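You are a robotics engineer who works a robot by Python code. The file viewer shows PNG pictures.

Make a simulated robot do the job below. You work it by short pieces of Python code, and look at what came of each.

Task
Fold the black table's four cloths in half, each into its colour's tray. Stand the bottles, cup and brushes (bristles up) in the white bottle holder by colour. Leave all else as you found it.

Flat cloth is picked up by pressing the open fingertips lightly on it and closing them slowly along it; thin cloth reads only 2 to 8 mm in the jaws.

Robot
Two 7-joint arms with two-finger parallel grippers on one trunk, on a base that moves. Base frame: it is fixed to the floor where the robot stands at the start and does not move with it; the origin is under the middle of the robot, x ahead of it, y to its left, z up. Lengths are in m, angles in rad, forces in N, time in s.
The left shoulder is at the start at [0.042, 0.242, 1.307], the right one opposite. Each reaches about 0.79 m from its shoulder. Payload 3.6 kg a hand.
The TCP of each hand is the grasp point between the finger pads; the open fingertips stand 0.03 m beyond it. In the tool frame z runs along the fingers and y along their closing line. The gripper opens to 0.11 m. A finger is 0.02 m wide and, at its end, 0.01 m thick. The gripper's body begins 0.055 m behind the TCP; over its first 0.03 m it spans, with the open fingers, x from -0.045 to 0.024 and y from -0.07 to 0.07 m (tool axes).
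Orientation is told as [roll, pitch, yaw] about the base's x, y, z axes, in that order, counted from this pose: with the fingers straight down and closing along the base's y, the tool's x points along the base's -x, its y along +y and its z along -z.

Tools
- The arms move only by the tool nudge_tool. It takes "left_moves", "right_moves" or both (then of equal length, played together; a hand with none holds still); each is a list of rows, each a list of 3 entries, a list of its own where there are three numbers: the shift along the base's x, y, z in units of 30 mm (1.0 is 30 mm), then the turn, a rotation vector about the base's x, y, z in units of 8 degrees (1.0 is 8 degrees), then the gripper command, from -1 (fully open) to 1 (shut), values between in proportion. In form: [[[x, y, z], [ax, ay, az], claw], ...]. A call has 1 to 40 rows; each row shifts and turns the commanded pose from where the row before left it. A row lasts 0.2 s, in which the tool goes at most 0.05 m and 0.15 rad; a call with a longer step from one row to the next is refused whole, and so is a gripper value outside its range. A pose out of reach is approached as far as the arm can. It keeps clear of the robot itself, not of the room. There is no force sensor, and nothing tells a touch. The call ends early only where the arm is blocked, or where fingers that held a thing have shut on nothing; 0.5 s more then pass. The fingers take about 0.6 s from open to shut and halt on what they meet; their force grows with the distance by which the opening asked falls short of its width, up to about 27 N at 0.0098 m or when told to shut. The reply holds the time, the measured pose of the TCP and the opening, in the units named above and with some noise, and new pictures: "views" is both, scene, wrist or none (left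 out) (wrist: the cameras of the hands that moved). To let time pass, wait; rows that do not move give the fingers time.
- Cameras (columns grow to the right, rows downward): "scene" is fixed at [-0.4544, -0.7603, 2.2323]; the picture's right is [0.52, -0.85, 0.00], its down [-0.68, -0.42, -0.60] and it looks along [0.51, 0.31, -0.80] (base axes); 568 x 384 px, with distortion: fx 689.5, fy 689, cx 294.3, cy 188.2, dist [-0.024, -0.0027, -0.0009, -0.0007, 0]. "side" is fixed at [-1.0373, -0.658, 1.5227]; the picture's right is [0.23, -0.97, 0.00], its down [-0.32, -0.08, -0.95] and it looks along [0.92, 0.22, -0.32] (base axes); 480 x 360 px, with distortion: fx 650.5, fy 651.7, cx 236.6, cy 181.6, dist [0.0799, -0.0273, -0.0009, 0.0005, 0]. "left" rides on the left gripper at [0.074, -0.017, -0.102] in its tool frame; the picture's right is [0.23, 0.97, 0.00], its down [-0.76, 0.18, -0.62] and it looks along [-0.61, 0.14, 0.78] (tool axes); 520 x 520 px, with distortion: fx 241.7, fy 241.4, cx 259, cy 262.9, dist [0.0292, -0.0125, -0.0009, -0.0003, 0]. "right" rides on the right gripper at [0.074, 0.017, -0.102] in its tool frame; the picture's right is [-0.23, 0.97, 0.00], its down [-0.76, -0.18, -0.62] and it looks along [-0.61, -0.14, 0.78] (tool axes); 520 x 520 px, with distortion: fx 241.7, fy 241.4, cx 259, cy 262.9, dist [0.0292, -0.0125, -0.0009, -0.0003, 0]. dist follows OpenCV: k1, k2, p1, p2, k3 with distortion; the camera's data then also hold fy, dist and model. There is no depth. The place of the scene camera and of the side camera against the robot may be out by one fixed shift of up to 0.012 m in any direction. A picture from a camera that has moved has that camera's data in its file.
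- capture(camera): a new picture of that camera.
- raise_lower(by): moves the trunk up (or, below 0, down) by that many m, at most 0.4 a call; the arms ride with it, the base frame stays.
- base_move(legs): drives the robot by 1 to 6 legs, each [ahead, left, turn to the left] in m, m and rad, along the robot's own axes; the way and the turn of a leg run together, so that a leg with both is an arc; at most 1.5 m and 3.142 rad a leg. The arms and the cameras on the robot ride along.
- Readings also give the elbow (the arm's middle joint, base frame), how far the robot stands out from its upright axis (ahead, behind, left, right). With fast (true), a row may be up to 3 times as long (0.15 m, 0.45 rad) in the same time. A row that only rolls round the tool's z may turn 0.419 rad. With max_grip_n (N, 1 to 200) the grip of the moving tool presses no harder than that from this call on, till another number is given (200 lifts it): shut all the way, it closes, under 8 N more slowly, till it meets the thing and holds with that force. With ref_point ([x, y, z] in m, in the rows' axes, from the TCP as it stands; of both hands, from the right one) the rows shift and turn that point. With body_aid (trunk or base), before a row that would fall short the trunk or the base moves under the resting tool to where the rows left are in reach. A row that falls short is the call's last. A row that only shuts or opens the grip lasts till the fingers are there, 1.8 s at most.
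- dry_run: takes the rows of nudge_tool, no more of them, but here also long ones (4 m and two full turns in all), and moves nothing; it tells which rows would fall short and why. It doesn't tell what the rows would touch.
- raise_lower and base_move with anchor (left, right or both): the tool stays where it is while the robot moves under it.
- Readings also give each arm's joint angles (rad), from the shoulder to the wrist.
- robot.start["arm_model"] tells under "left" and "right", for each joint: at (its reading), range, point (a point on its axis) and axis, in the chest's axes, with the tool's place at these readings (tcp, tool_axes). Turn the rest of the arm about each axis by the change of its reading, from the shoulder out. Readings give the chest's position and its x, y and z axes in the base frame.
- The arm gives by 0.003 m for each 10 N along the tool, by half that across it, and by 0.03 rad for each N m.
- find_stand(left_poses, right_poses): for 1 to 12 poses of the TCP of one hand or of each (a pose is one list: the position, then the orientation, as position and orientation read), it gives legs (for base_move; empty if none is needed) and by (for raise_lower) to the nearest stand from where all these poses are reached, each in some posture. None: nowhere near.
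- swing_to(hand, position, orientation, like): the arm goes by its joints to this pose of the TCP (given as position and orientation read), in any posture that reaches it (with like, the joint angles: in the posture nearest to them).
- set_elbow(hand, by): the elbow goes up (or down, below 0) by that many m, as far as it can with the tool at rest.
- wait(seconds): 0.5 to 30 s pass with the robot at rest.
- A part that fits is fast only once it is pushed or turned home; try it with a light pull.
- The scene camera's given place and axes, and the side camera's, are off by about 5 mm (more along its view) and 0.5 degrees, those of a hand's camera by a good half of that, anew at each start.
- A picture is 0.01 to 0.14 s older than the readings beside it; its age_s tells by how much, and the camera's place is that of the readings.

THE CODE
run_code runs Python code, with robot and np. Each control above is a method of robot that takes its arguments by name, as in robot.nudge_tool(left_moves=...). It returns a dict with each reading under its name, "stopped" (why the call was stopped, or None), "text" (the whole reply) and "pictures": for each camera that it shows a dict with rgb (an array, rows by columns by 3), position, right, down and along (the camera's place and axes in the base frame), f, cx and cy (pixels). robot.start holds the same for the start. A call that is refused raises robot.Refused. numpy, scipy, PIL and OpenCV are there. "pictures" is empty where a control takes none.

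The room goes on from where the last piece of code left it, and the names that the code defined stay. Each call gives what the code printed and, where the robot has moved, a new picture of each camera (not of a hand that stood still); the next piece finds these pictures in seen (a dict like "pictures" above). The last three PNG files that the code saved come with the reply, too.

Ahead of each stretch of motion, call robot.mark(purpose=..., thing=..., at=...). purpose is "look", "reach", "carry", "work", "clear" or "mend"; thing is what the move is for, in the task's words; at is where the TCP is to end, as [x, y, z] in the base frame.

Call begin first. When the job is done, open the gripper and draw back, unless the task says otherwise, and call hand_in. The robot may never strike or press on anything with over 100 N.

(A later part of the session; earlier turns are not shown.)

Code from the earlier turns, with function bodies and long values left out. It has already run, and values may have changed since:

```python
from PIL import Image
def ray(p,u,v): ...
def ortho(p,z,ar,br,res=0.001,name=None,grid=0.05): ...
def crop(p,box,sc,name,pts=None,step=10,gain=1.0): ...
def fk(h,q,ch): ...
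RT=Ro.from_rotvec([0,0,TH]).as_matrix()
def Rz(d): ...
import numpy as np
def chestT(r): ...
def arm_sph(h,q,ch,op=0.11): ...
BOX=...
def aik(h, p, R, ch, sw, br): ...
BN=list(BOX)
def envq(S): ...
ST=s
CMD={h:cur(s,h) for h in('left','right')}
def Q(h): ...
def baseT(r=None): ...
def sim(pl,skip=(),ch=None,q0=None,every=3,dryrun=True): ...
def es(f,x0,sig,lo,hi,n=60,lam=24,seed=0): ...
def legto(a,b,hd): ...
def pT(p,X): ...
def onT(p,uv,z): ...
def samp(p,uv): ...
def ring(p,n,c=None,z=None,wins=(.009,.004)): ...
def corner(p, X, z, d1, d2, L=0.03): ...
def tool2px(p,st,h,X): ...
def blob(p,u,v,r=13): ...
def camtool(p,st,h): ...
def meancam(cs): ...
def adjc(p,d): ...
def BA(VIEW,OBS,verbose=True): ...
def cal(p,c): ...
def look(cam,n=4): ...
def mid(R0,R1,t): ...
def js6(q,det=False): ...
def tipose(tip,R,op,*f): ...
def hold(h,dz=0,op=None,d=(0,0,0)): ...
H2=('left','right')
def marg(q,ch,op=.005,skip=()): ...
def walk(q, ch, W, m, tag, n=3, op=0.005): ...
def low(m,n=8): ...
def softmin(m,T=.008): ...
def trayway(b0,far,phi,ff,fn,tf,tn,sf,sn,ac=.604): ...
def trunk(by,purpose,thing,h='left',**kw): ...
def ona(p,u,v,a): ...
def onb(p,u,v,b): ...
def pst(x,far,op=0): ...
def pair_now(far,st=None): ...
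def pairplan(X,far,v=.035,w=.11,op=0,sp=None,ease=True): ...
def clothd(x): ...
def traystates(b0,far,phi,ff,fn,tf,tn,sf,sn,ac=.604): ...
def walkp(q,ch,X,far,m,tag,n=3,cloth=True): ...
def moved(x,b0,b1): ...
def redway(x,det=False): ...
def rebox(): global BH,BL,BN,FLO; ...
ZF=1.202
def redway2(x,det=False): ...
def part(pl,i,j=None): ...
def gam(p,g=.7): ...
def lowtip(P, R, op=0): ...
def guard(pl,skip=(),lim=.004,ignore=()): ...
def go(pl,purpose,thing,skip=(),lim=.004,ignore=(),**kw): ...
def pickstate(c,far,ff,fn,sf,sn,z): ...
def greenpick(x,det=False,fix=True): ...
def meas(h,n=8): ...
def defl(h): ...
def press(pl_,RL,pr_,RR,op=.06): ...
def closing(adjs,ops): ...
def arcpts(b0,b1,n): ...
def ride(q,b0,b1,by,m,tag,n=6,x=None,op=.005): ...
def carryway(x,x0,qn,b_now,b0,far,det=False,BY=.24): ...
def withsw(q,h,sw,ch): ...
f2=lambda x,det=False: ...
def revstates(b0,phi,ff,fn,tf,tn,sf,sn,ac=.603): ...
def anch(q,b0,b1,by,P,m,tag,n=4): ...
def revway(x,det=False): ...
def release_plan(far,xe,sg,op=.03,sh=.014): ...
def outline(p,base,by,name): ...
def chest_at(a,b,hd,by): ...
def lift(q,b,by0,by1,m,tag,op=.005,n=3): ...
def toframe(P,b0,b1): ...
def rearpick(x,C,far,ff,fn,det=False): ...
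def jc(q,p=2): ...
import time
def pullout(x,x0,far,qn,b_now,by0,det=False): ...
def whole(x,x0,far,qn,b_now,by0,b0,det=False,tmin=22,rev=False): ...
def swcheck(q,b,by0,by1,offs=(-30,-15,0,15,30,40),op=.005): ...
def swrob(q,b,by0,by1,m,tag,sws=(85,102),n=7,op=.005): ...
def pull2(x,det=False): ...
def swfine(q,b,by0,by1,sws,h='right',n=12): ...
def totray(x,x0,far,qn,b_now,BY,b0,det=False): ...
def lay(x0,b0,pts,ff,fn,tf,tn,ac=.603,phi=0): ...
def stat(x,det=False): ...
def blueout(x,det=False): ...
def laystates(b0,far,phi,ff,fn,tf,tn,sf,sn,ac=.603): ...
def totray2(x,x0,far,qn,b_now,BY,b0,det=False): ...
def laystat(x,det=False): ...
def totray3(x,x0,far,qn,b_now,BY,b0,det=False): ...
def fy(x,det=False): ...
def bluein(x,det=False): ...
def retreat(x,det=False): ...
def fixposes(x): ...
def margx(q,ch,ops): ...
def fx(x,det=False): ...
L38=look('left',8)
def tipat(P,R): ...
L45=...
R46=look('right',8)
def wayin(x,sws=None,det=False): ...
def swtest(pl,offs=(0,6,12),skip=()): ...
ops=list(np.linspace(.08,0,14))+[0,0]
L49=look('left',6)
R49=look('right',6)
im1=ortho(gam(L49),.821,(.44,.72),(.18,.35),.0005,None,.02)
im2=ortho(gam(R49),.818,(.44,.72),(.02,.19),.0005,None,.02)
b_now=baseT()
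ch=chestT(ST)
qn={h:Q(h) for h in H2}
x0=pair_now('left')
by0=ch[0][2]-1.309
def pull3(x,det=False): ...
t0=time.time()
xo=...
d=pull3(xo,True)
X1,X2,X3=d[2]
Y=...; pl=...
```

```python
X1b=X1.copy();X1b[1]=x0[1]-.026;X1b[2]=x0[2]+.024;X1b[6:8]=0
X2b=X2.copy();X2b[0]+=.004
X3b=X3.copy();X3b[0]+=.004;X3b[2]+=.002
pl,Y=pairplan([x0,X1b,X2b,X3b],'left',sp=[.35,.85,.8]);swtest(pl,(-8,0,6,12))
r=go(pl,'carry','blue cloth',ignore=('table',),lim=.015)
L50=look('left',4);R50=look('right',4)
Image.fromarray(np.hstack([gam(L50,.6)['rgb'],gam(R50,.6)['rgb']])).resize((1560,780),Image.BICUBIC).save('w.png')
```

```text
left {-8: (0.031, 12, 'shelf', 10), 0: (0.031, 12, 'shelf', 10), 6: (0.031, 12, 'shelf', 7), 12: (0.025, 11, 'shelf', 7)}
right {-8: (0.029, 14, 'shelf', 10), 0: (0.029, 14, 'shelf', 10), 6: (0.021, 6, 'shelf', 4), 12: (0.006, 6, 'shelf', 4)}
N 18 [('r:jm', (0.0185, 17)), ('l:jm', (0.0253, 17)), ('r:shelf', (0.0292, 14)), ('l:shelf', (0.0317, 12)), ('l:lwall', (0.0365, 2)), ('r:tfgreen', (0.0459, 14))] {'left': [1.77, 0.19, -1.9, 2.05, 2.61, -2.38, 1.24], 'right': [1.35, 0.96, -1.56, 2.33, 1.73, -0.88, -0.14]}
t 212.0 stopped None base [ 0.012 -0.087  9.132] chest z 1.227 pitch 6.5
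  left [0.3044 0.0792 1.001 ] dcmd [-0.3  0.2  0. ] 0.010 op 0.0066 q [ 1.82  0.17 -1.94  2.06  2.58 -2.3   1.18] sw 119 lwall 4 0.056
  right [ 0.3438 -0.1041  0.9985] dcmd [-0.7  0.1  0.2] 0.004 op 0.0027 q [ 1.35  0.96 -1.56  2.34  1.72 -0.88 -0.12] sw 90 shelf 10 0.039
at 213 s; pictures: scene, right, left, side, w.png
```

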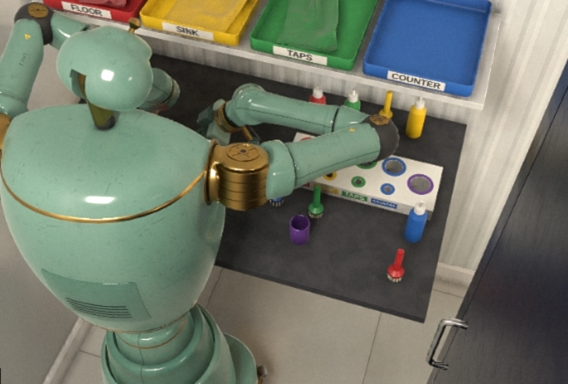

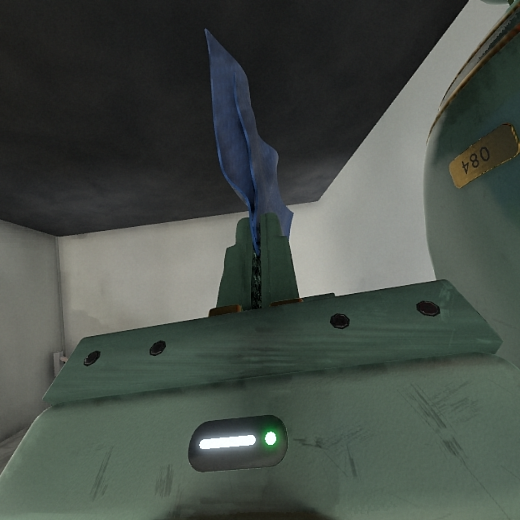

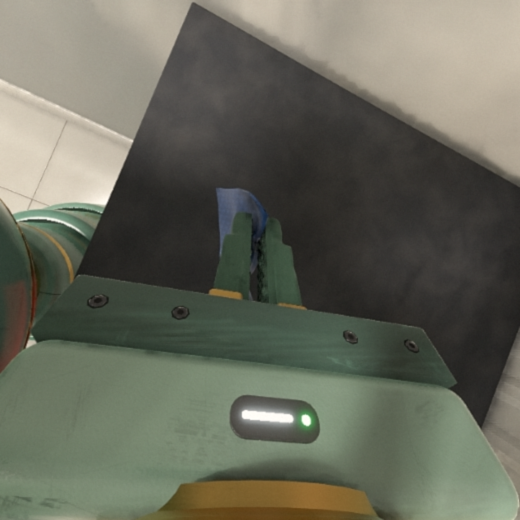

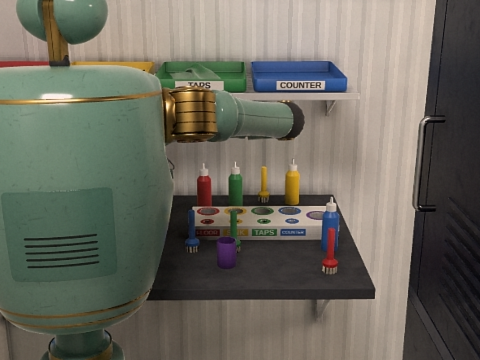

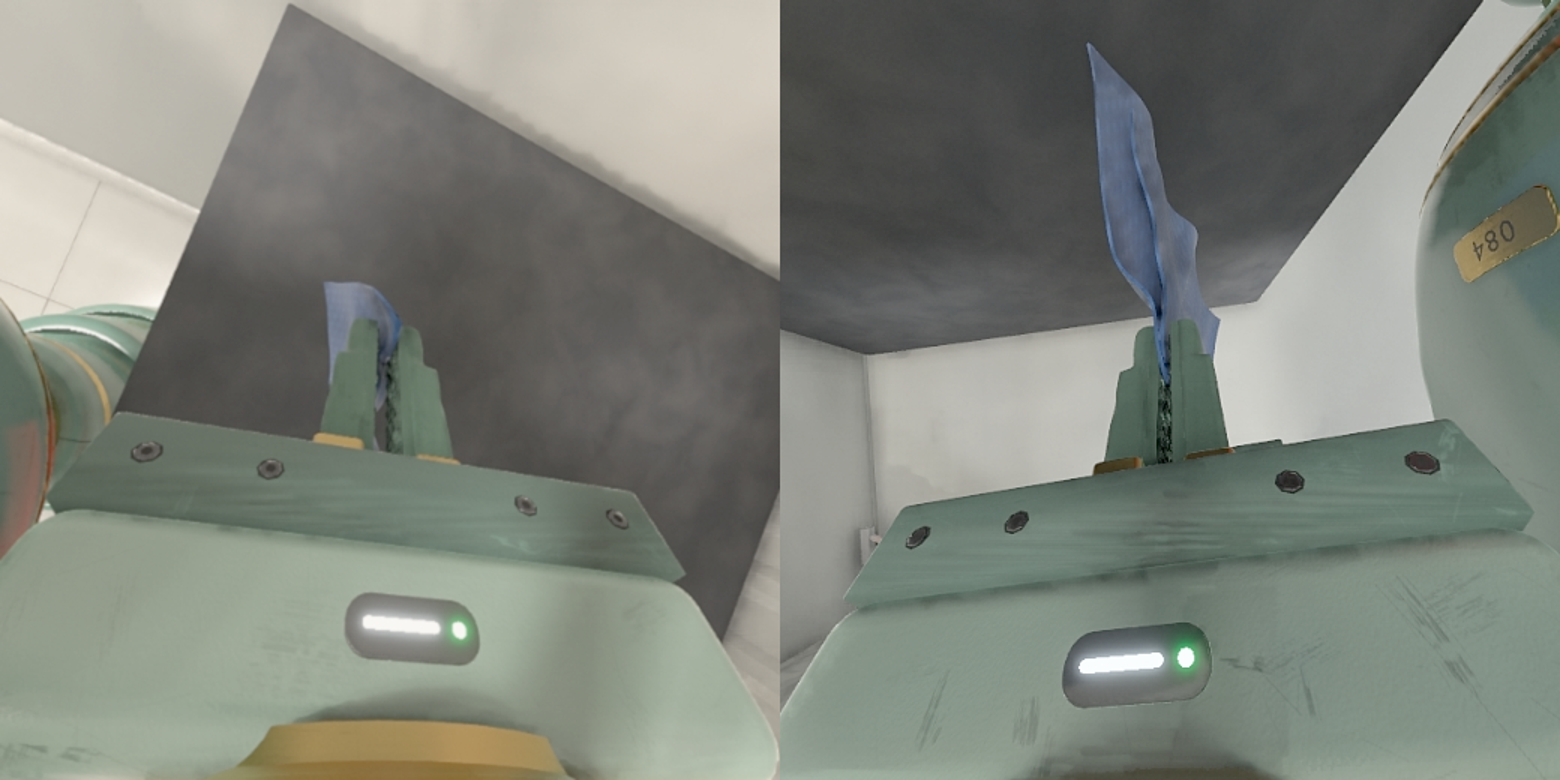

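```python
b_now=baseT();ch=chestT(ST);qn={h:Q(h) for h in H2};x0=pair_now('left');by0=ch[0][2]-1.309
swfine(qn,b_now,by0,.22,(80,100,115),h='right');swfine(qn,b_now,by0,.22,(90,105,135),h='left')
for h in H2:
    o=[]
    for s in range(60,150,10):
        q=withsw(qn,h,s,ch)[h]
        if q is not None:o.append('%d:%.2f'%(s,jc(q)))
    print(h,o)
def fy(x,det=False,sws=(120,100)):
    BY=x[15];xt_=x0.copy();xt_[2]+=BY-by0;c2=chest_at(*b_now,BY)
    q={h:aik(h,p[0],p[1],c2,np.radians(s),-1) for h,p,s in zip(H2,pst(xt_,'left'),sws)}
    if any(v is None for v in q.values()): return 1.
    return totray3(x[:15],xt_,'left',q,b_now,BY,-.567,det)
xs=np.array([.02,-.34,-39, .40,1.37, .51,.08,1.39,40,.55, 0,31,36,20,11, .21]);sg_=np.array([.002,.012,3, .015,.012, .02,.03,.008,8,.15, 1.5,3,3,3,2, .02])
lo=np.array([-.1,-.42,-60, .3,1.25, .3,-.4,1.3,0,0, -12,0,5,14,10, .12]);hi=np.array([.02,.02,10, .5,1.45, .65,.2,1.45,95,1, 12,45,55,45,45, .30])
t0=time.time();xtb,c=es(fy,xs,sg_,lo,hi,n=55,lam=21);dtb=fy(xtb,True);print(time.time()-t0,xtb,c);print(dtb[1]);print(dtb[2:5],dtb[6:])
for sws in ((105,90),(130,110)):print(sws,fy(xtb,True,sws)[1])
```

```text
right 90 10:0.036 10:0.028 10:0.028 10:0.030 40:0.030 40:0.030 38:0.035 38:0.043 38:0.051 38:0.067 38:0.088 38:0.112
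right 80 10:0.036 10:0.028 10:0.028 10:0.030 40:0.030 40:0.030 38:0.035 38:0.043 38:0.051 38:0.067 38:0.088 38:0.112
right 100 6:0.036 10:0.028 10:0.028 10:0.030 40:0.030 40:0.030 38:0.035 38:0.043 38:0.051 38:0.067 38:0.088 38:0.112
right 115 6:0.031 10:0.029 10:0.028 10:0.030 40:0.030 40:0.030 38:0.035 38:0.043 38:0.051 38:0.067 38:0.088 38:0.112
left 119 4:0.056 4:0.056 4:0.057 4:0.057 4:0.058 4:0.058 4:0.058 4:0.059 4:0.059 4:0.059 4:0.059 4:0.060
left 90 -- -- -- -- -- -- -- -- -- -- -- --
left 105 4:0.041 4:0.041 4:0.041 4:0.042 4:0.042 4:0.042 4:0.043 4:0.043 4:0.043 4:0.044 4:0.044 4:0.044
left 135 10:0.075 10:0.073 10:0.073 51:0.074 51:0.069 51:0.069 49:0.072 49:0.079 49:0.085 4:0.092 4:0.092 4:0.092
left ['110:3.31', '120:3.15', '130:3.13', '140:3.19']
right ['60:1.55', '70:1.49', '80:1.51', '90:1.62', '100:1.81', '110:2.04', '120:2.30', '130:2.64', '140:3.76']
73.10664749145508 [  0.0199  -0.3755 -33.14     0.4687   1.3733   0.5499   0.0976   1.3773  31.5384   0.5376   0.0582  31.5013  32.0537  23.69    10.1014   0.2579] 0.002872385880464825
{'Elhand': 0.021, 'Erjm': 0.022, 'Erhand': 0.023, 'Ccol': 0.024, 'Elstr': 0.026, 'Erarm': 0.03, 'Drarm': 0.032, 'Acloth': 0.034, 'Crarm': 0.034, 'Alarm': 0.034, 'Ccloth': 0.037, 'Dcloth': 0.039, 'Apair': 0.04, 'Cpair': 0.04}
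(array([ 0.4687,  0.0403,  1.3733, 77.483 , 36.1026, 42.5642, -2.6162, -1.3379,  0.0894, -0.095 ]), array([ 0.5499,  0.0976,  1.3773, 31.5384, 34.1222, 38.0404, -6.5883, -2.9359,  0.0894, -0.095 ]), array([  0.5417,  -0.6005,   1.3773, -10.7334,  34.1222,  38.0404,  -6.5883,  -2.9359,   0.0894,  -0.095 ])) ({'left': array([ 1.2336,  0.243 , -1.0046,  1.2627,  1.183 , -1.9147, -1.3424]), 'right': array([ 1.8778,  0.1252, -1.9371,  1.8233,  1.4316, -1.2858,  1.8624])}, {'left': array([ 1.3274,  0.1601, -0.9678,  0.8827,  1.1041, -1.7009, -1.4319]), 'right': array([ 1.7977,  0.1082, -1.8751,  1.4596,  1.6471, -1.1592,  1.2045])}, {'left': array([ 0.8838,  0.5673, -0.9866,  1.3063,  0.9012, -1.1882, -1.43  ]), 'right': array([ 1.4803, -0.2571, -2.062 ,  1.2135,  1.2949, -1.1298,  1.5014])})
(105, 90) {'Aljm': 0.013, 'Elhand': 0.021, 'Erhand': 0.023, 'Erarm': 0.023, 'Ccol': 0.024, 'Drarm': 0.024, 'Crarm': 0.025, 'Elstr': 0.026, 'Cpair': 0.029, 'Apair': 0.029, 'Erjm': 0.031, 'Dpair': 0.032, 'Acloth': 0.034, 'Alarm': 0.036}
(130, 110) {'Erjm': 0.005, 'Alarm': 0.012, 'Elhand': 0.021, 'Erhand': 0.023, 'Ccol': 0.024, 'Elstr': 0.026, 'Arjm': 0.029, 'Acloth': 0.034, 'Ccloth': 0.037, 'Dcloth': 0.039, 'Epair': 0.046, 'Dpair': 0.048, 'Cpair': 0.05, 'Apair': 0.05}
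at 213 s; pictures: none, as the robot has not moved
```

```python
r=trunk(.23-by0,'carry','blue cloth')
b_now=baseT();ch=chestT(ST);qn={h:Q(h) for h in H2};x0=pair_now('left');BYn=ch[0][2]-1.309
fy=lambda x,det=False:totray3(x,x0,'left',qn,b_now,BYn,-.567,det)
t0=time.time();xtb2,c=es(fy,xtb[:15],sg_[:15],lo[:15],hi[:15],n=55,lam=21);dtb=fy(xtb2,True);print(time.time()-t0,xtb2,c);print(dtb[1]);print(dtb[2:5],dtb[6:])
```

```text
t 217.8 stopped None base [ 0.012 -0.087  9.132] chest z 1.538 pitch 0.2
  left [0.305  0.0791 1.3119] dcmd [0. 0. 0.] 0.000 op 0.0066 q [ 2.04 -0.03 -2.28  1.92  2.48 -1.72  0.62] sw 146 lwall 0 0.116
  right [ 0.3442 -0.1041  1.3094] dcmd [0. 0. 0.] 0.000 op 0.0027 q [ 1.09  0.9  -1.35  2.19  1.85 -1.03 -0.22] sw 82 tfyellow 38 0.117
58.56060743331909 [  0.02    -0.3799 -33.1034   0.4575   1.3896   0.5517   0.0685   1.3906  16.1523   0.2689  -0.4757  29.9547  28.2025  23.8526  10.    ] 0.001750360920916302
{'Elhand': 0.023, 'Ccol': 0.023, 'Erhand': 0.026, 'Erjm': 0.029, 'Elstr': 0.03, 'Erarm': 0.031, 'Drarm': 0.032, 'Alarm': 0.033, 'Crarm': 0.037, 'Cpair': 0.042, 'Apair': 0.042, 'Dcloth': 0.042, 'Epair': 0.043, 'Ccloth': 0.044}
(array([ 0.4575,  0.0302,  1.3896, 72.0051, 36.8183, 43.3996, -1.4042, -0.7806,  0.0894, -0.095 ]), array([ 0.5517,  0.0685,  1.3906, 16.1523, 35.494 , 40.4675, -3.4344, -1.5947,  0.0894, -0.095 ]), array([  0.5238,  -0.6273,   1.3906, -26.0829,  35.494 ,  40.4675,  -3.4344,  -1.5947,   0.0894,  -0.095 ])) ({'left': array([ 1.6767,  0.2564, -1.6401,  1.2185,  1.563 , -1.4763, -1.5211]), 'right': array([ 1.6846,  0.1059, -1.6141,  1.8233,  1.5724, -1.8959,  2.2131])}, {'left': array([ 1.6443,  0.2439, -1.6187,  0.8789,  1.6262, -1.4651, -1.3878]), 'right': array([ 1.556 ,  0.088 , -1.4326,  1.3838,  1.6401, -1.6557,  1.2105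])}, {'left': array([ 1.3632,  0.6851, -1.7211,  1.3574,  1.1595, -0.9257, -1.215 ]), 'right': array([ 1.2796, -0.2102, -1.6569,  1.1891,  1.2474, -1.5032,  1.3624])})
at 218 s; pictures: scene, right, left, side
```

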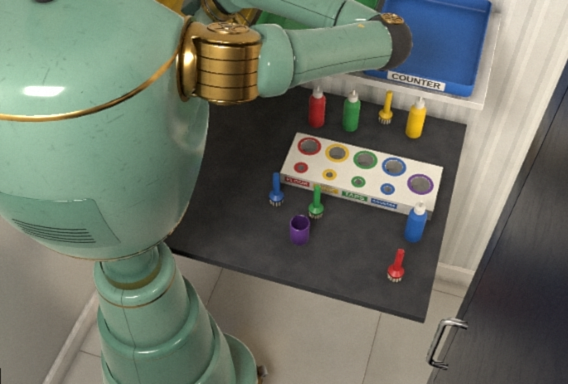

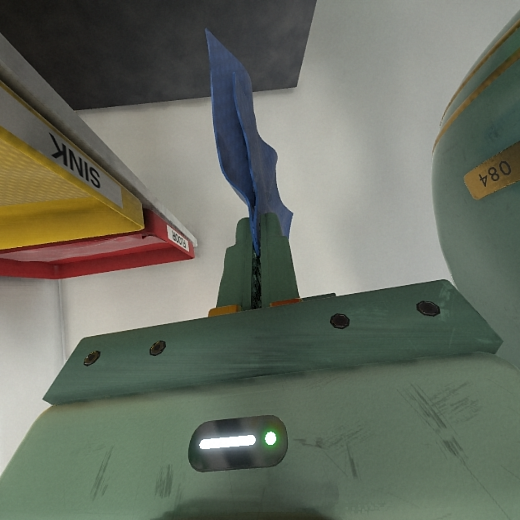

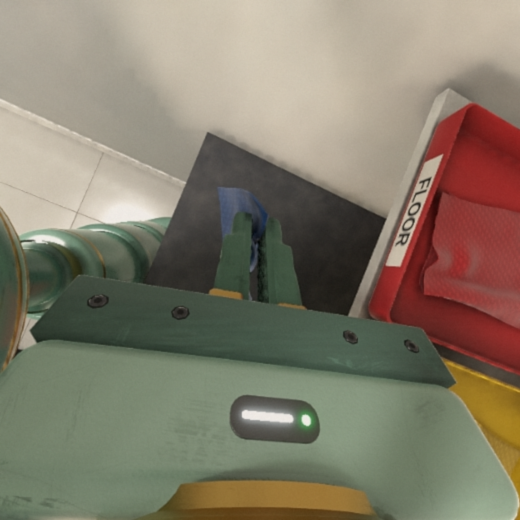

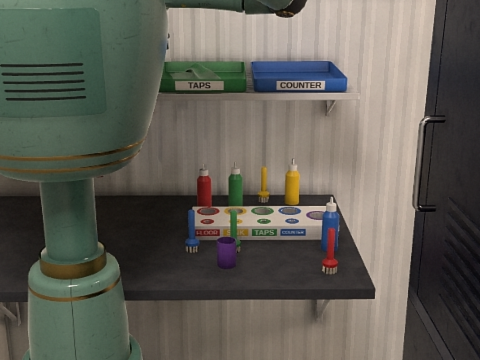

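```python
for mphi,ma,mb in ((42,.56,.04),(36,.56,.05),(30,.56,.055)):
    x=xtb2.copy();x[8]=mphi;x[5]=ma;x[6]=mb;x[9]=.5;x[3]=.43;x[7]=1.39;x[:3]=.019,-.375,-34
    dd=fy(x,True);print(mphi,dd[1],dd[4][:4])
```

```text
42 {'Crarm': -0.048, 'Drarm': -0.021, 'Elhand': 0.023, 'Ccol': 0.024, 'Erjm': 0.026, 'Erhand': 0.026, 'Elstr': 0.03, 'Erarm': 0.031, 'Dcloth': 0.042, 'Epair': 0.043, 'Dpair': 0.046, 'Arjm': 0.046, 'Aljm': 0.048, 'Cpair': 0.049} [ 0.5054 -0.6567  1.39   -1.1318]
36 {'Crarm': -0.029, 'Drarm': -0.008, 'Elhand': 0.023, 'Ccol': 0.024, 'Erjm': 0.026, 'Erhand': 0.026, 'Elstr': 0.03, 'Erarm': 0.031, 'Dcloth': 0.042, 'Epair': 0.043, 'Arjm': 0.045, 'Dpair': 0.046, 'Ccloth': 0.047, 'Aljm': 0.048} [ 0.5122 -0.6494  1.39   -7.1318]
30 {'Crarm': -0.01, 'Drarm': 0.004, 'Elhand': 0.023, 'Ccol': 0.024, 'Erhand': 0.026, 'Erjm': 0.026, 'Elstr': 0.03, 'Erarm': 0.031, 'Arjm': 0.042, 'Dcloth': 0.042, 'Alarm': 0.043, 'Ccloth': 0.043, 'Epair': 0.043, 'Dpair': 0.046} [  0.5156  -0.6458   1.39   -13.1318]
at 218 s; pictures: none, as the robot has not moved
```

```python
def fy2(x,det=False):
    dd=fy(x,True);c=dd[0]+.0002*max(0,-dd[4][3])
    return dd if det else c
x=xtb2.copy();x[8]=32;x[6]=.1;x[5]=.56;x[:3]=.019,-.36,-35
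t0=time.time();xtb3,c=es(fy2,x,sg_[:15],lo[:15],hi[:15],n=55,lam=21);dtb=fy(xtb3,True);print(time.time()-t0,xtb3,c);print(dtb[1]);print(dtb[2:5],dtb[6:])
xn,xm=dtb[2:4];pl,Y=pairplan([x0,xn,xm],'left',sp=[.9,.9]);guard(pl);swtest(pl,(-8,0,8));print([round(float(clothd(y_)),3) for y_ in Y]);print(np.round(Y[:,:4],3).tolist())
```

```text
62.261332988739014 [  0.0199  -0.3776 -32.0186   0.4621   1.3769   0.5741   0.0841   1.3993  40.5781   0.9993   0.1669  29.4592  23.9701  26.4527  11.9271] 0.003968623605677957
{'Elhand': 0.02, 'Erjm': 0.023, 'Elstr': 0.023, 'Ccol': 0.024, 'Crarm': 0.025, 'Ccloth': 0.025, 'Alarm': 0.025, 'Erhand': 0.029, 'Drarm': 0.033, 'Epair': 0.036, 'Erarm': 0.037, 'Acloth': 0.037, 'Dpair': 0.039, 'Cpair': 0.039}
(array([ 0.4621,  0.0356,  1.3769, 80.5541, 34.708 , 37.6305, -4.8284, -2.3084,  0.0894, -0.095 ]), array([  0.5741,   0.0841,   1.3993,  40.5781,  29.4646,  23.9842, -13.2177,  -5.9598,   0.0894,  -0.095 ]), array([  0.5554,  -0.6184,   1.3993,  -0.5723,  29.4646,  23.9842, -13.2177,  -5.9598,   0.0894,  -0.095 ])) ({'left': array([ 1.7278,  0.2752, -1.6923,  1.1069,  1.6965, -1.5098, -1.1941]), 'right': array([ 1.7609,  0.2003, -1.6126,  1.5715,  1.8593, -1.6211,  1.3224])}, {'left': array([ 1.6609,  0.2066, -1.6641,  0.8319,  1.6663, -1.4122, -1.4128]), 'right': array([ 1.6873,  0.0781, -1.5967,  1.3143,  1.8051, -1.5749,  1.1588])}, {'left': array([ 1.3944,  0.663 , -1.7824,  1.3414,  1.1573, -0.8416, -1.1975]), 'right': array([ 1.4115, -0.2495, -1.813 ,  1.1256,  1.4525, -1.4417,  1.3531])})
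N 16 [('l:jm', (0.0287, 0)), ('l:lwall', (0.0333, 15)), ('r:jm', (0.0335, 0)), ('pair', (0.0485, 15)), ('l:ik', (0.0489, 13)), ('r:ik', (0.0491, 13))] {'left': [1.75, 0.27, -1.73, 1.1, 1.72, -1.48, -1.2], 'right': [1.77, 0.2, -1.62, 1.57, 1.86, -1.61, 1.31]}
left {-8: (0.031, 14, 'lwall', 4), 0: (0.033, 15, 'lwall', 4), 8: (0.038, 15, 'lwall', 4)}
right {-8: (0.18, 0, 'tfgreen', 10), 0: (0.18, 0, 'tfgreen', 10), 8: (0.18, 0, 'tfgreen', 10)}
[0.087, 0.073, 0.055, 0.043, 0.029, 0.007, 0.011, 0.016, 0.021, 0.024, 0.027, 0.031, 0.033, 0.034, 0.034, 0.034]
[[0.329, 0.011, 1.294, 101.17], [0.347, 0.013, 1.308, 99.147], [0.372, 0.017, 1.326, 96.044], [0.396, 0.021, 1.342, 92.704], [0.418, 0.025, 1.357, 89.141], [0.439, 0.03, 1.368, 85.371], [0.458, 0.035, 1.376, 81.41], [0.476, 0.04, 1.381, 77.235], [0.493, 0.045, 1.385, 72.784], [0.509, 0.051, 1.389, 68.064], [0.524, 0.057, 1.392, 63.084], [0.539, 0.063, 1.395, 57.854], [0.552, 0.07, 1.397, 52.384], [0.563, 0.077, 1.399, 46.682], [0.571, 0.082, 1.399, 42.559], [0.574, 0.084, 1.399, 40.578]]
at 218 s; pictures: none, as the robot has not moved
```

```python
xn2=xn.copy();xn2[0]=.425;xn2[2]=1.388;xn2[3]=84;xm2=xm.copy();xm2[3]=38.5;xm2[4:6]=30,26
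pl,Y=pairplan([x0,xn2,xm2],'left',sp=[.9,.9]);print([round(float(clothd(y_)),3) for y_ in Y])
r=go(pl,'carry','blue cloth',lim=.015)
b_now=baseT();qn={h:Q(h) for h in H2};x0=pair_now('left');BYn=chestT(ST)[0][2]-1.309
def ftail(x,det=False):
    ab,bb,hd,phi,ff,fn,tf,tn=x;m={};far='left'
    T=laystates(-.567,far,phi,ff,fn,tf,tn,x0[8],x0[9],ac=.605)
    b1=np.array([ab,bb,hd]);ride(qn,b_now,b1,BYn,m,'C',6,x=x0);y=moved(x0,b_now,b1);c2=chest_at(*b1,BYn)
    q=walkp(qn,c2,[y,T[0]],far,m,'D',3);q=walkp(q,c2,[T[0],T[1],T[3],T[5]],far,m,'E',1,cloth=False)
    c=-softmin(m)+.0002*abs(phi)
    return (c,low(m,12),y,q) if det else c
xt5,c=es(ftail,[.019,-.375,-33,0,30,28,24,11],[.002,.01,2,1,3,3,3,2],[-.1,-.42,-60,-5,0,5,14,10],[.02,0,0,5,45,50,45,45],n=35,lam=18);print(xt5,ftail(xt5,True))
```

```text
[0.089, 0.079, 0.068, 0.063, 0.052, 0.034, 0.025, 0.027, 0.029, 0.031, 0.032, 0.033, 0.034, 0.034, 0.034, 0.034]
N 16 [('l:lwall', (0.0266, 12)), ('l:jm', (0.029, 0)), ('r:jm', (0.0325, 0)), ('l:ik', (0.0487, 13)), ('r:ik', (0.0493, 13)), ('pair', (0.0507, 15))] {'left': [1.73, 0.28, -1.71, 1.11, 1.69, -1.48, -1.23], 'right': [1.77, 0.2, -1.63, 1.6, 1.82, -1.6, 1.38]}
t 221.8 stopped None base [ 0.012 -0.087  9.132] chest z 1.538 pitch 0.2
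  left [0.629  0.1359 1.4246] dcmd [0.3 0.8 0. ] 0.007 op 0.0031 q [ 1.74  0.28 -1.72  1.12  1.69 -1.47 -1.24] sw 98 lwall 4 0.030
  right [0.4879 0.0193 1.4263] dcmd [0.2 0.3 0.2] 0.002 op 0.0027 q [ 1.77  0.2  -1.63  1.6   1.82 -1.6   1.38] sw 94 tfyellow 25 0.162
[  0.0198  -0.3751 -31.724   -0.6434  32.052   28.9985  26.853   10.2824] (np.float64(-0.006982442328512815), {'Elhand': 0.017, 'Ccloth': 0.024, 'Ccol': 0.025, 'Elstr': 0.026, 'Erhand': 0.027, 'Crarm': 0.028, 'Erarm': 0.03, 'Erjm': 0.032, 'Drarm': 0.032, 'Epair': 0.036, 'Dpair': 0.039, 'Cpair': 0.04}, array([  0.5566,  -0.6132,   1.3993,  -2.3558,  30.    ,  26.    , -13.2177,  -5.9598,   0.0894,  -0.095 ]), {'left': array([ 1.4179,  0.639 , -1.8408,  1.3373,  1.0812, -0.8087, -1.1195]), 'right': array([ 1.3942, -0.1896, -1.809 ,  1.2225,  1.3223, -1.3903,  1.4289])})
at 222 s; pictures: scene, right, left, side
```

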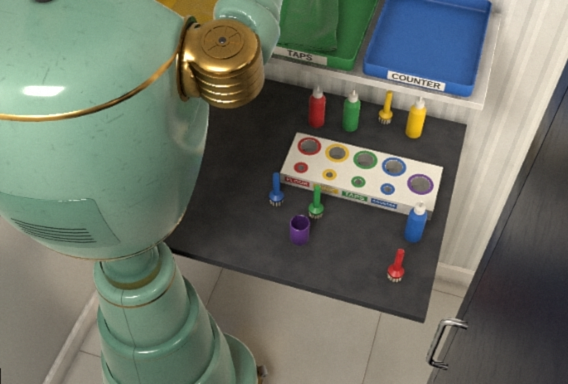

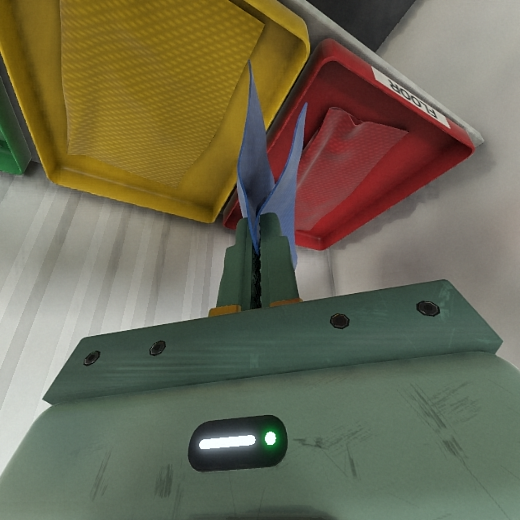

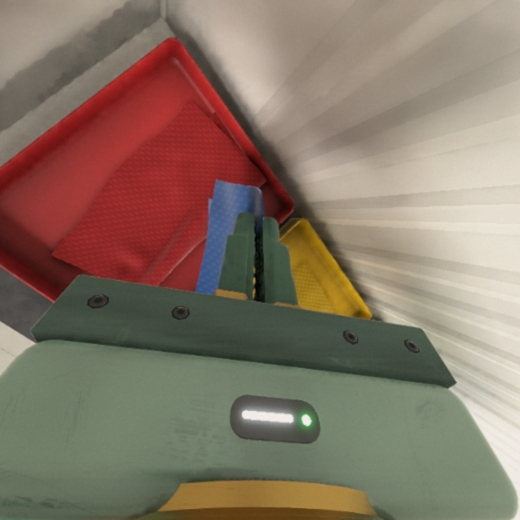

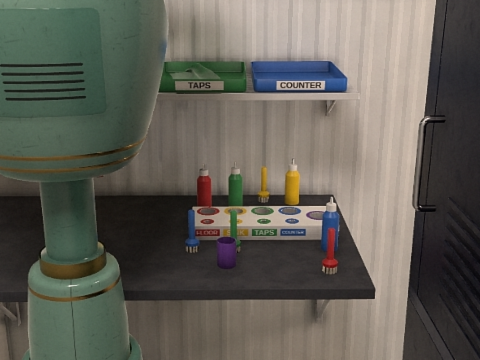

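```python
L51=look('left',8);R51=look('right',8)
im1=ortho(gam(L51,.7),1.207,(.44,.77),(.06,.33),.0005,None,.05);im2=ortho(gam(R51,.7),1.205,(.44,.77),(-.19,.33),.0005,None,.05)
Image.fromarray(np.hstack([im1,im2])).save('a.png')
bT=np.array([.019,-.375,-32.5]);print(ftail(np.r_[bT,0,31,29,25,10],True)[1])
for b in arcpts(np.array(b_now),bT,8):
    c2=chest_at(*b,BYn);txt=str(np.round(b,3))
    for h in H2:
        S=arm_sph(h,qn[h],c2,.005);D=envq(S);i,j=np.unravel_index(D.argmin(),D.shape);txt+=' | %s %s %s/%d %.3f'%(h[0],np.round(fk(h,qn[h],c2)[0],3),BN[j],i,D.min())
    print(txt,'cloth %.3f'%clothd(moved(x0,b_now,b)))
```

```text
{'Elhand': 0.021, 'Elstr': 0.022, 'Crarm': 0.023, 'Ccloth': 0.024, 'Ccol': 0.025, 'Erhand': 0.027, 'Drarm': 0.028, 'Erarm': 0.03, 'Erjm': 0.031, 'Cpair': 0.04, 'Epair': 0.041, 'Dcloth': 0.041}
[ 0.025 -0.122  3.928] | l [0.659 0.045 1.425] back/25 0.072 | r [ 0.508 -0.059  1.427] tfyellow/25 0.167 cloth 0.035
[ 0.034 -0.157 -1.276] | l [ 0.68  -0.049  1.425] back/25 0.051 | r [ 0.521 -0.138  1.427] tryellow/12 0.164 cloth 0.019
[ 0.04  -0.194 -6.48 ] | l [ 0.693 -0.144  1.425] back/25 0.038 | r [ 0.526 -0.219  1.427] tlgreen/25 0.161 cloth 0.004
[  0.042  -0.23  -11.684] | l [ 0.698 -0.241  1.425] back/25 0.035 | r [ 0.525 -0.3    1.427] tfgreen/25 0.172 cloth -0.001
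[  0.041  -0.267 -16.888] | l [ 0.693 -0.337  1.425] back/55 0.038 | r [ 0.516 -0.38   1.427] trgreen/12 0.166 cloth 0.003
[  0.037  -0.304 -22.092] | l [ 0.68  -0.432  1.425] back/55 0.047 | r [ 0.499 -0.459  1.427] cab/2 0.131 cloth 0.016
[  0.03   -0.34  -27.296] | l [ 0.658 -0.526  1.425] back/55 0.064 | r [ 0.476 -0.537  1.427] cab/2 0.080 cloth 0.034
[  0.019  -0.375 -32.5  ] | l [ 0.628 -0.618  1.425] back/55 0.089 | r [ 0.445 -0.611  1.427] cab/3 0.028 cloth 0.041
at 222 s; pictures: a.png
```

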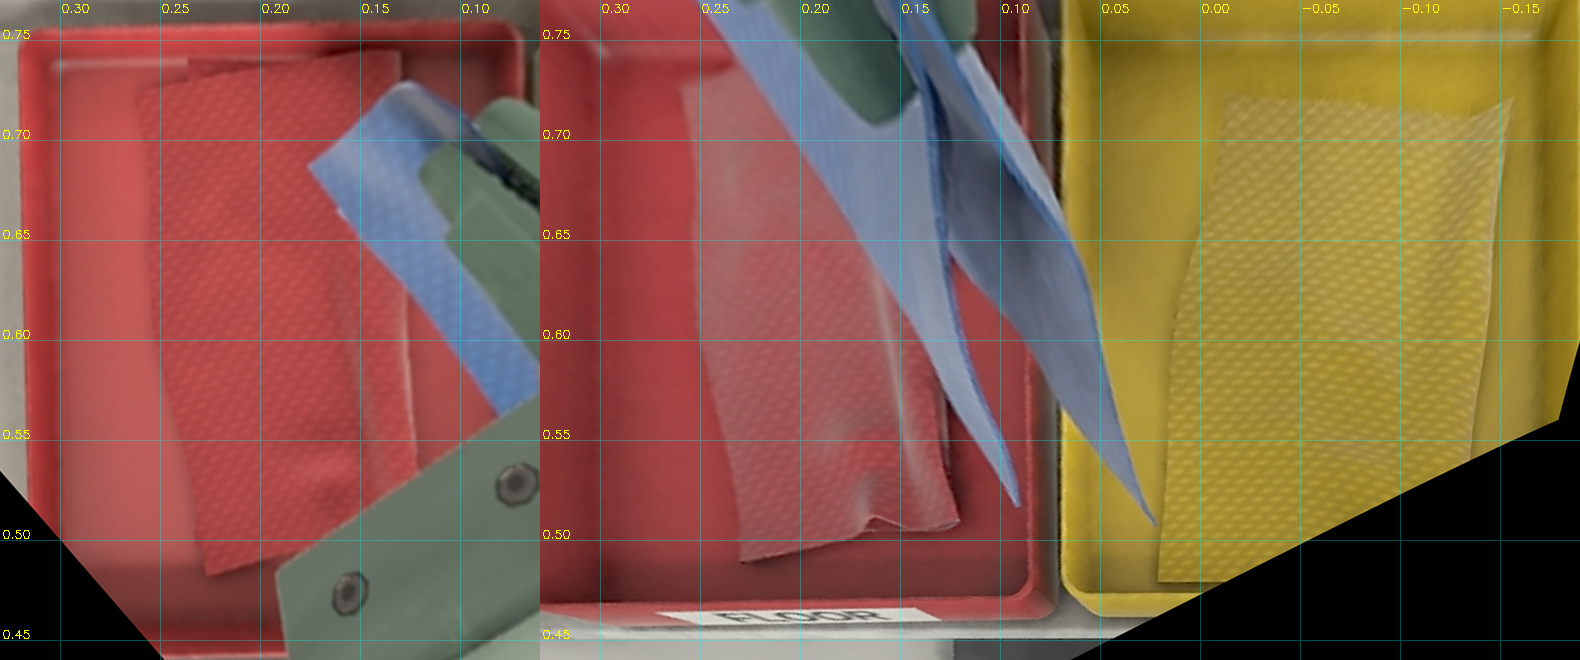

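```python
def twist(b0,b1):
    d=Rz(-b0[2])[:2,:2]@(np.array(b1[:2])-np.array(b0[:2]));t=np.radians(b1[2]-b0[2])
    if abs(t)<1e-4: return [float(d[0]),float(d[1]),float(t)]
    V=np.array([[np.sin(t),-(1-np.cos(t))],[1-np.cos(t),np.sin(t)]])/t;v=np.linalg.solve(V,d);return [float(v[0]),float(v[1]),float(t)]
print(twist(b_now,bT),legto(*bT))
bm=np.array([-.008,-.235,-11.5])
for b in list(arcpts(np.array(b_now),bm,4))+list(arcpts(bm,bT,4)):
    c2=chest_at(*b,BYn);txt=str(np.round(b,3))
    for h in H2:
        S=arm_sph(h,qn[h],c2,.005);D=envq(S);i,j=np.unravel_index(D.argmin(),D.shape);txt+=' | %s %s %s/%d %.3f'%(h[0],np.round(fk(h,qn[h],c2)[0],3),BN[j],i,D.min())
    print(txt,'cloth %.3f'%clothd(moved(x0,b_now,b)))
```

```text
[0.06619826023545869, -0.2870697285942925, -0.7266125578789225] ([-0.03926054026059786, -0.28547828997431735, -0.7266125578789225], [0.06619826023545869, -0.2870697285942925, -0.7266125578789225])
[ 0.012 -0.124  3.974] | l [0.646 0.043 1.425] back/25 0.085 | r [ 0.496 -0.061  1.427] tfyellow/25 0.164 cloth 0.035
[ 0.009 -0.162 -1.184] | l [ 0.655 -0.053  1.425] back/25 0.076 | r [ 0.496 -0.142  1.427] tryellow/12 0.164 cloth 0.037
[ 0.002 -0.199 -6.342] | l [ 0.656 -0.148  1.425] back/25 0.076 | r [ 0.489 -0.223  1.427] tlgreen/25 0.161 cloth 0.034
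[ -0.008  -0.235 -11.5  ] | l [ 0.648 -0.243  1.425] back/25 0.085 | r [ 0.475 -0.303  1.427] tfgreen/25 0.161 cloth 0.034
[  0.004  -0.269 -16.75 ] | l [ 0.656 -0.337  1.425] back/55 0.076 | r [ 0.478 -0.381  1.427] tfgreen/25 0.162 cloth 0.034
[  0.012  -0.304 -22.   ] | l [ 0.655 -0.431  1.425] back/55 0.072 | r [ 0.474 -0.459  1.427] cab/2 0.122 cloth 0.034
[  0.017  -0.339 -27.25 ] | l [ 0.646 -0.525  1.425] back/55 0.076 | r [ 0.463 -0.536  1.427] cab/2 0.077 cloth 0.037
[  0.019  -0.375 -32.5  ] | l [ 0.628 -0.618  1.425] back/55 0.089 | r [ 0.445 -0.611  1.427] cab/3 0.028 cloth 0.041
at 222 s; pictures: none, as the robot has not moved
```

```python
S52=look('scene',6);D52=look('side',6)
pts=[[.03,-.78,z] for z in np.arange(.2,2.01,.1)]
crop(gam(S52),(380,0,568,384),3,'a.png',pts=np.vstack([pT(S52,p) for p in pts]),step=20)
crop(gam(D52),(340,0,480,360),3,'b.png',pts=np.vstack([pT(D52,p) for p in pts]),step=20)
Image.fromarray(np.hstack([np.array(Image.open('a.png'))[:1080],np.array(Image.open('b.png'))])).save('c.png')
import os;os.remove('a.png');os.remove('b.png')
c2=chest_at(*bT,BYn);print(np.round(arm_sph('right',qn['right'],c2,.005)[:8],3))
```

```text
[[-0.093 -0.59   1.538  0.07 ]
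 [-0.027 -0.654  1.556  0.055]
 [ 0.031 -0.696  1.57   0.048]
 [ 0.089 -0.739  1.584  0.044]
 [ 0.147 -0.782  1.598  0.05 ]
 [ 0.189 -0.758  1.6    0.042]
 [ 0.231 -0.734  1.601  0.04 ]
 [ 0.264 -0.698  1.6    0.038]]
at 222 s; pictures: c.png
```

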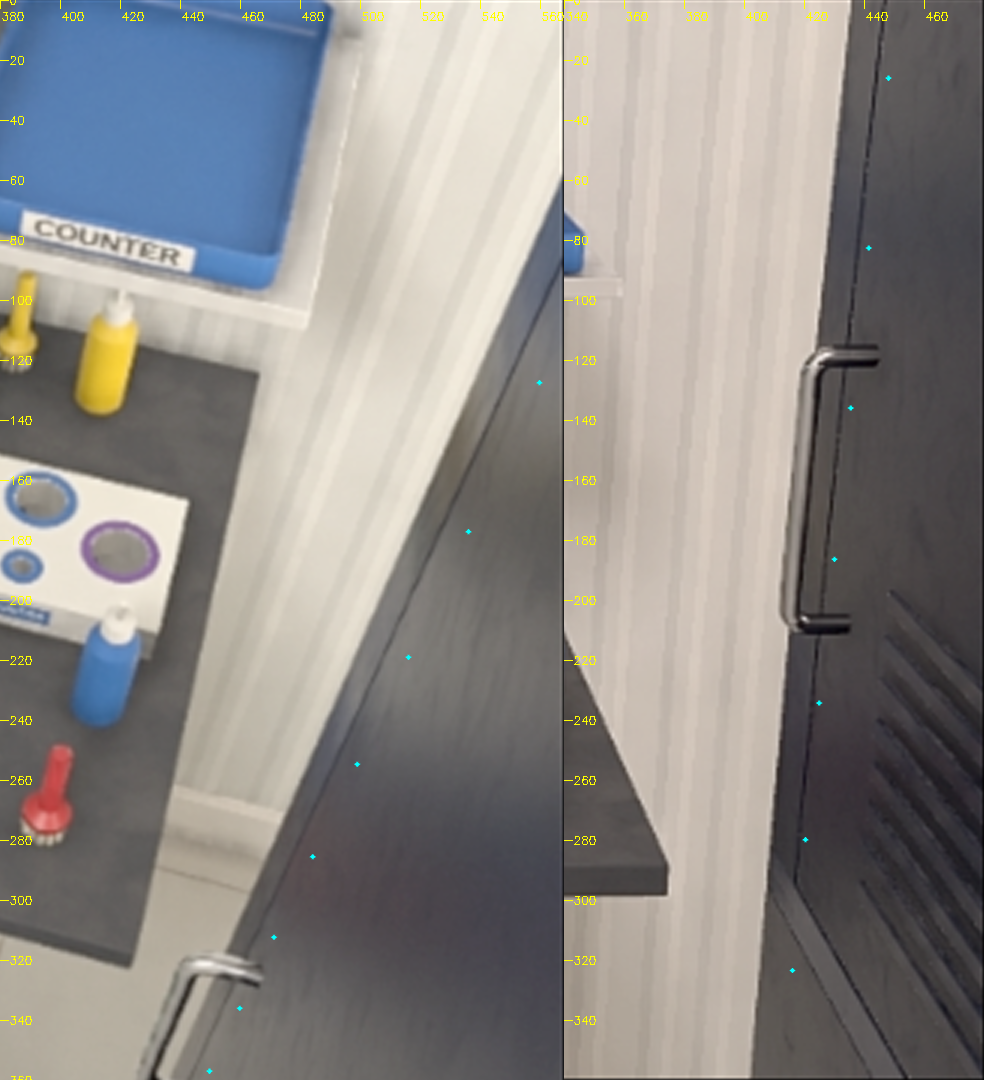

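```python
def cabpts(p,a,b): return np.vstack([pT(p,[a,b,z]) for z in np.arange(0,1.31,.1)])
crop(gam(R46,.5),(250,0,520,140),4,'a.png',pts=cabpts(R46,.03,-.78),step=20)
crop(gam(L38,.5),(0,0,220,330),3.5,'b.png',pts=cabpts(L38,.03,-.78),step=20)
crop(gam(L45,.5),(0,80,220,350),3.5,'c.png',pts=cabpts(L45,.03,-.78),step=20)
for p in (R46,L38,L45,S52,D52):print(RT.T@p['position'])
```

```text
[ 0.3587 -0.3186  1.4889]
[0.4314 0.0332 1.3519]
[0.344  0.0298 1.4481]
[-0.6157 -0.6297  2.2285]
[-1.1583 -0.396   1.5143]
at 222 s; pictures: a.png, b.png, c.png
```

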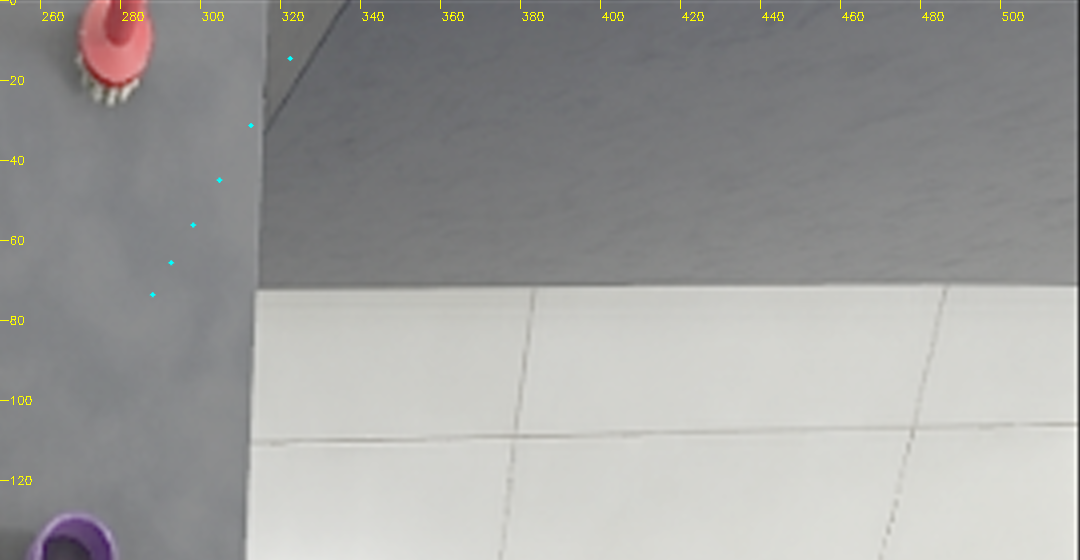

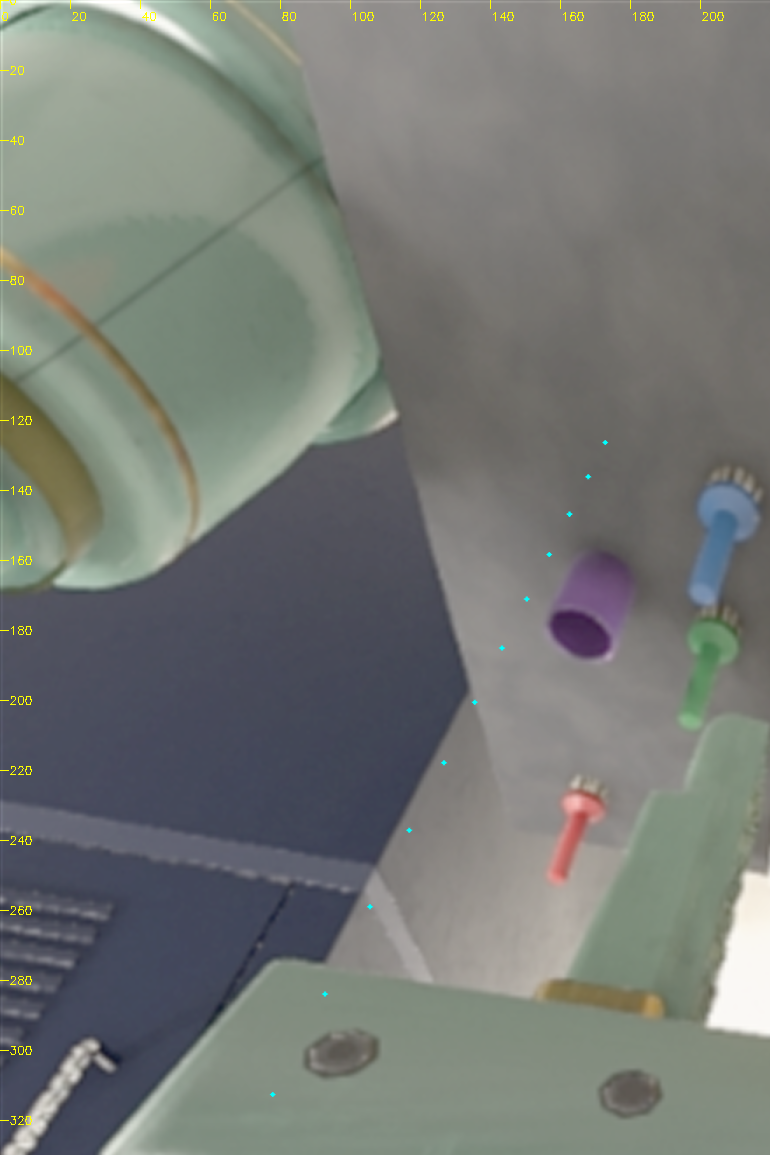

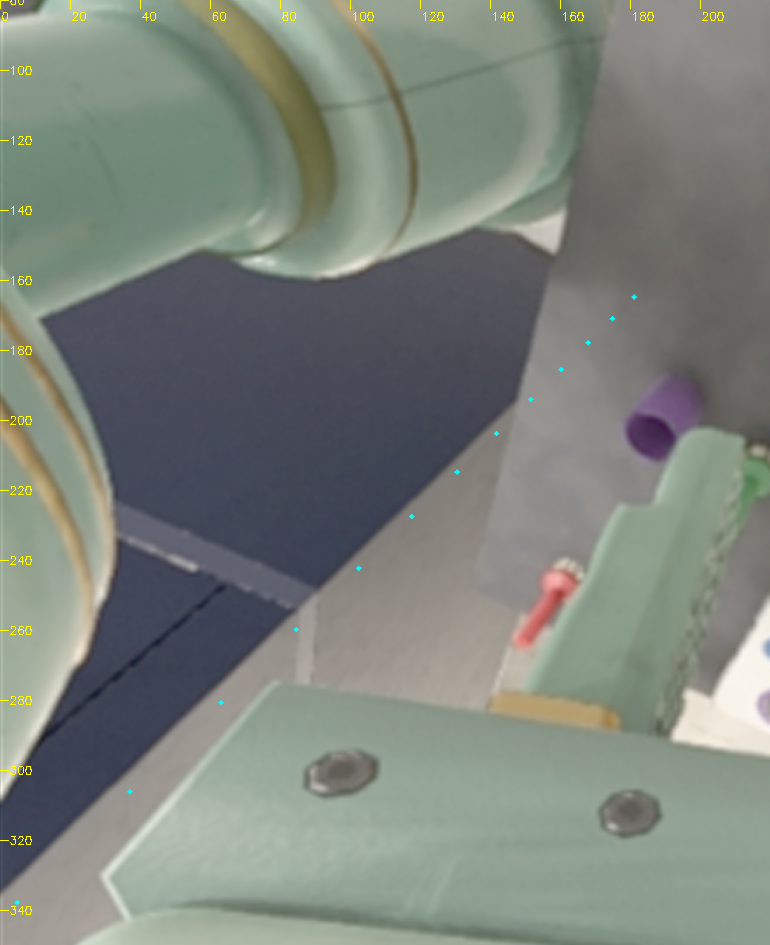

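```python
obs={'L38':(L38,[(133.5,197),(108,247),(93,275)]),'L45':(L45,[(147,195),(90,249),(0,335)]),'R46':(R46,[(316,33),(337,0)]),'side':(D52,[(435.3,0),(402,360)]),'scene':(S52,[(567,59),(472,280)])}
A=np.zeros((2,2));bb_=np.zeros(2)
for k,(p,uvs) in obs.items():
    for u,v in uvs:
        o,dv=ray(p,u,v);o=(RT.T@o)[:2];dv=(RT.T@dv)[:2];dv/=np.linalg.norm(dv);n=np.array([-dv[1],dv[0]]);A+=np.outer(n,n);bb_+=n*(n@o)
        print(k,'at b=-.76: a=%.3f'%(o[0]+dv[0]*(-.76-o[1])/dv[1]),' at a=.02: b=%.3f'%(o[1]+dv[1]*(.02-o[0])/dv[0]))
print(np.linalg.solve(A,bb_))
print([np.round(onT(R46,uv,0),3) for uv in ((315,72.5),(400,72),(518,71.5))])
```

```text
L38 at b=-.76: a=0.027  at a=.02: b=-0.773
L38 at b=-.76: a=0.029  at a=.02: b=-0.777
L38 at b=-.76: a=0.028  at a=.02: b=-0.776
L45 at b=-.76: a=0.027  at a=.02: b=-0.777
L45 at b=-.76: a=0.025  at a=.02: b=-0.773
L45 at b=-.76: a=0.025  at a=.02: b=-0.774
R46 at b=-.76: a=0.029  at a=.02: b=-0.772
R46 at b=-.76: a=0.027  at a=.02: b=-0.769
side at b=-.76: a=0.054  at a=.02: b=-0.750
side at b=-.76: a=0.036  at a=.02: b=-0.755
scene at b=-.76: a=0.056  at a=.02: b=-0.753
scene at b=-.76: a=0.041  at a=.02: b=-0.756
[ 0.0291 -0.756 ]
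[array([[-0.112, -0.784, -0.   ]]), array([[-0.576, -0.786,  0.   ]]), array([[-1.28 , -0.792,  0.   ]])]
at 222 s; pictures: none, as the robot has not moved
```

```python
BOX['cab']=((-1.2,-2,0),(.032,-.753,2.2));BOX['handle']=((-.11,-.77,1.09),(-.06,-.712,1.28));rebox()
def ftail(x,det=False):
    ab,bb,hd,phi,ff,fn,tf,tn=x;m={};far='left'
    T=laystates(-.567,far,phi,ff,fn,tf,tn,x0[8],x0[9],ac=.605)
    b1=np.array([ab,bb,hd]);bm=(b_now+b1)/2;bm[0]=-.008
    ride(qn,bm,b1,BYn,m,'C',4,x=moved(x0,b_now,bm));y=moved(x0,b_now,b1);c2=chest_at(*b1,BYn)
    q=walkp(qn,c2,[y,T[0]],far,m,'D',3);q=walkp(q,c2,[T[0],T[1],T[3],T[5]],far,m,'E',1,cloth=False)
    c=-softmin(m,.005)+.0002*abs(phi)
    return (c,low(m,12),y,q) if det else c
xt5,c=es(ftail,[.019,-.36,-33,0,31,28,25,11],[.002,.01,2,1,3,3,3,2],[-.1,-.42,-60,-5,0,5,14,8],[.021,0,0,5,45,50,45,45],n=45,lam=18);print(xt5,ftail(xt5,True))
```

```text
[  0.021   -0.3577 -32.3355  -1.748   34.0252  28.0844  27.0788  15.2486] (np.float64(-0.009456518947984235), {'Elhand': 0.015, 'Elstr': 0.018, 'Crarm': 0.019, 'Erarm': 0.022, 'Drarm': 0.023, 'Erjm': 0.026, 'Epair': 0.028, 'Erhand': 0.029, 'Dpair': 0.03, 'Cpair': 0.04, 'Dcloth': 0.043, 'Dlstr': 0.043}, array([  0.5551,  -0.6015,   1.3993,  -2.9673,  30.    ,  26.    , -13.2177,  -5.9598,   0.0894,  -0.095 ]), {'left': array([ 1.4237,  0.5996, -1.8652,  1.3131,  1.0266, -0.8049, -1.0552]), 'right': array([ 1.4093, -0.2287, -1.8422,  1.1733,  1.3508, -1.4514,  1.4307])})
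at 222 s; pictures: none, as the robot has not moved
```

```python
LP2=[(.05,.178,0),(.079,.136,0),(.063,.094,.15),(.015,.069,.45),(-.031,.036,.8),(-.055,.0125,1)]
def laystates2(b0,far,phi,p0,p1,sf,sn,ac=.605):
    sg=1 if far=='right' else -1;o=[]
    for off,h,k in LP2:
        ff,fn,tf,tn=np.array(p0)+(np.array(p1)-np.array(p0))*k
        o.append(np.r_[np.array([ac,b0,ZF+h])+Rz(phi)@[0,sg*off,0],phi,ff,fn,sg*tf,sg*tn,sf,sn])
    return o
def ftail(x,det=False):
    ab,bb,hd,phi=x[:4];m={};far='left'
    T=laystates2(-.567,far,phi,x[4:8],x[8:12],x0[8],x0[9])
    b1=np.array([ab,bb,hd]);bm=(b_now+b1)/2;bm[0]=-.008
    ride(qn,bm,b1,BYn,m,'C',4,x=moved(x0,b_now,bm));y=moved(x0,b_now,b1);c2=chest_at(*b1,BYn)
    q=walkp(qn,c2,[y,T[0]],far,m,'D',3);q=walkp(q,c2,[T[0],T[1],T[3],T[5]],far,m,'E',1,cloth=False)
    c=-softmin(m,.005)+.0003*abs(phi)+.00008*np.abs(x[4:8]-x[8:12]).sum()
    return (c,low(m,12),y,q,T) if det else c
xt6,c=es(ftail,[.02,-.35,-33,0,32,28,24,10,31,29,18,11],[.002,.01,2,.7,2,2,3,3,2,2,2,2],[-.1,-.42,-60,-5,0,5,0,0,0,5,14,10],[.021,0,0,5,40,45,40,40,40,45,45,45],n=55,lam=21);dt6=ftail(xt6,True);print(xt6,dt6[:4])
```

```text
[  0.0209  -0.3105 -34.3663  -0.105   28.1568  26.254   40.      10.2135  26.0946  22.5574  14.1202  10.    ] (np.float64(-0.02391724893322396), {'Erhand': 0.032, 'Elhand': 0.037, 'Elstr': 0.038, 'Erjm': 0.039, 'Cpair': 0.04, 'Crarm': 0.04, 'Dpair': 0.041, 'Dcloth': 0.041, 'Drarm': 0.044, 'Epair': 0.045, 'Erarm': 0.045, 'Ccol': 0.046}, array([  0.5461,  -0.573 ,   1.3993,  -4.9981,  30.    ,  26.    , -13.2177,  -5.9598,   0.0894,  -0.095 ]), {'left': array([ 1.4128,  0.3763, -1.7477,  0.9577,  1.461 , -1.0976, -1.4067]), 'right': array([ 1.3959, -0.1414, -1.7533,  1.1138,  1.4641, -1.3863,  1.1683])})
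at 222 s; pictures: none, as the robot has not moved
```

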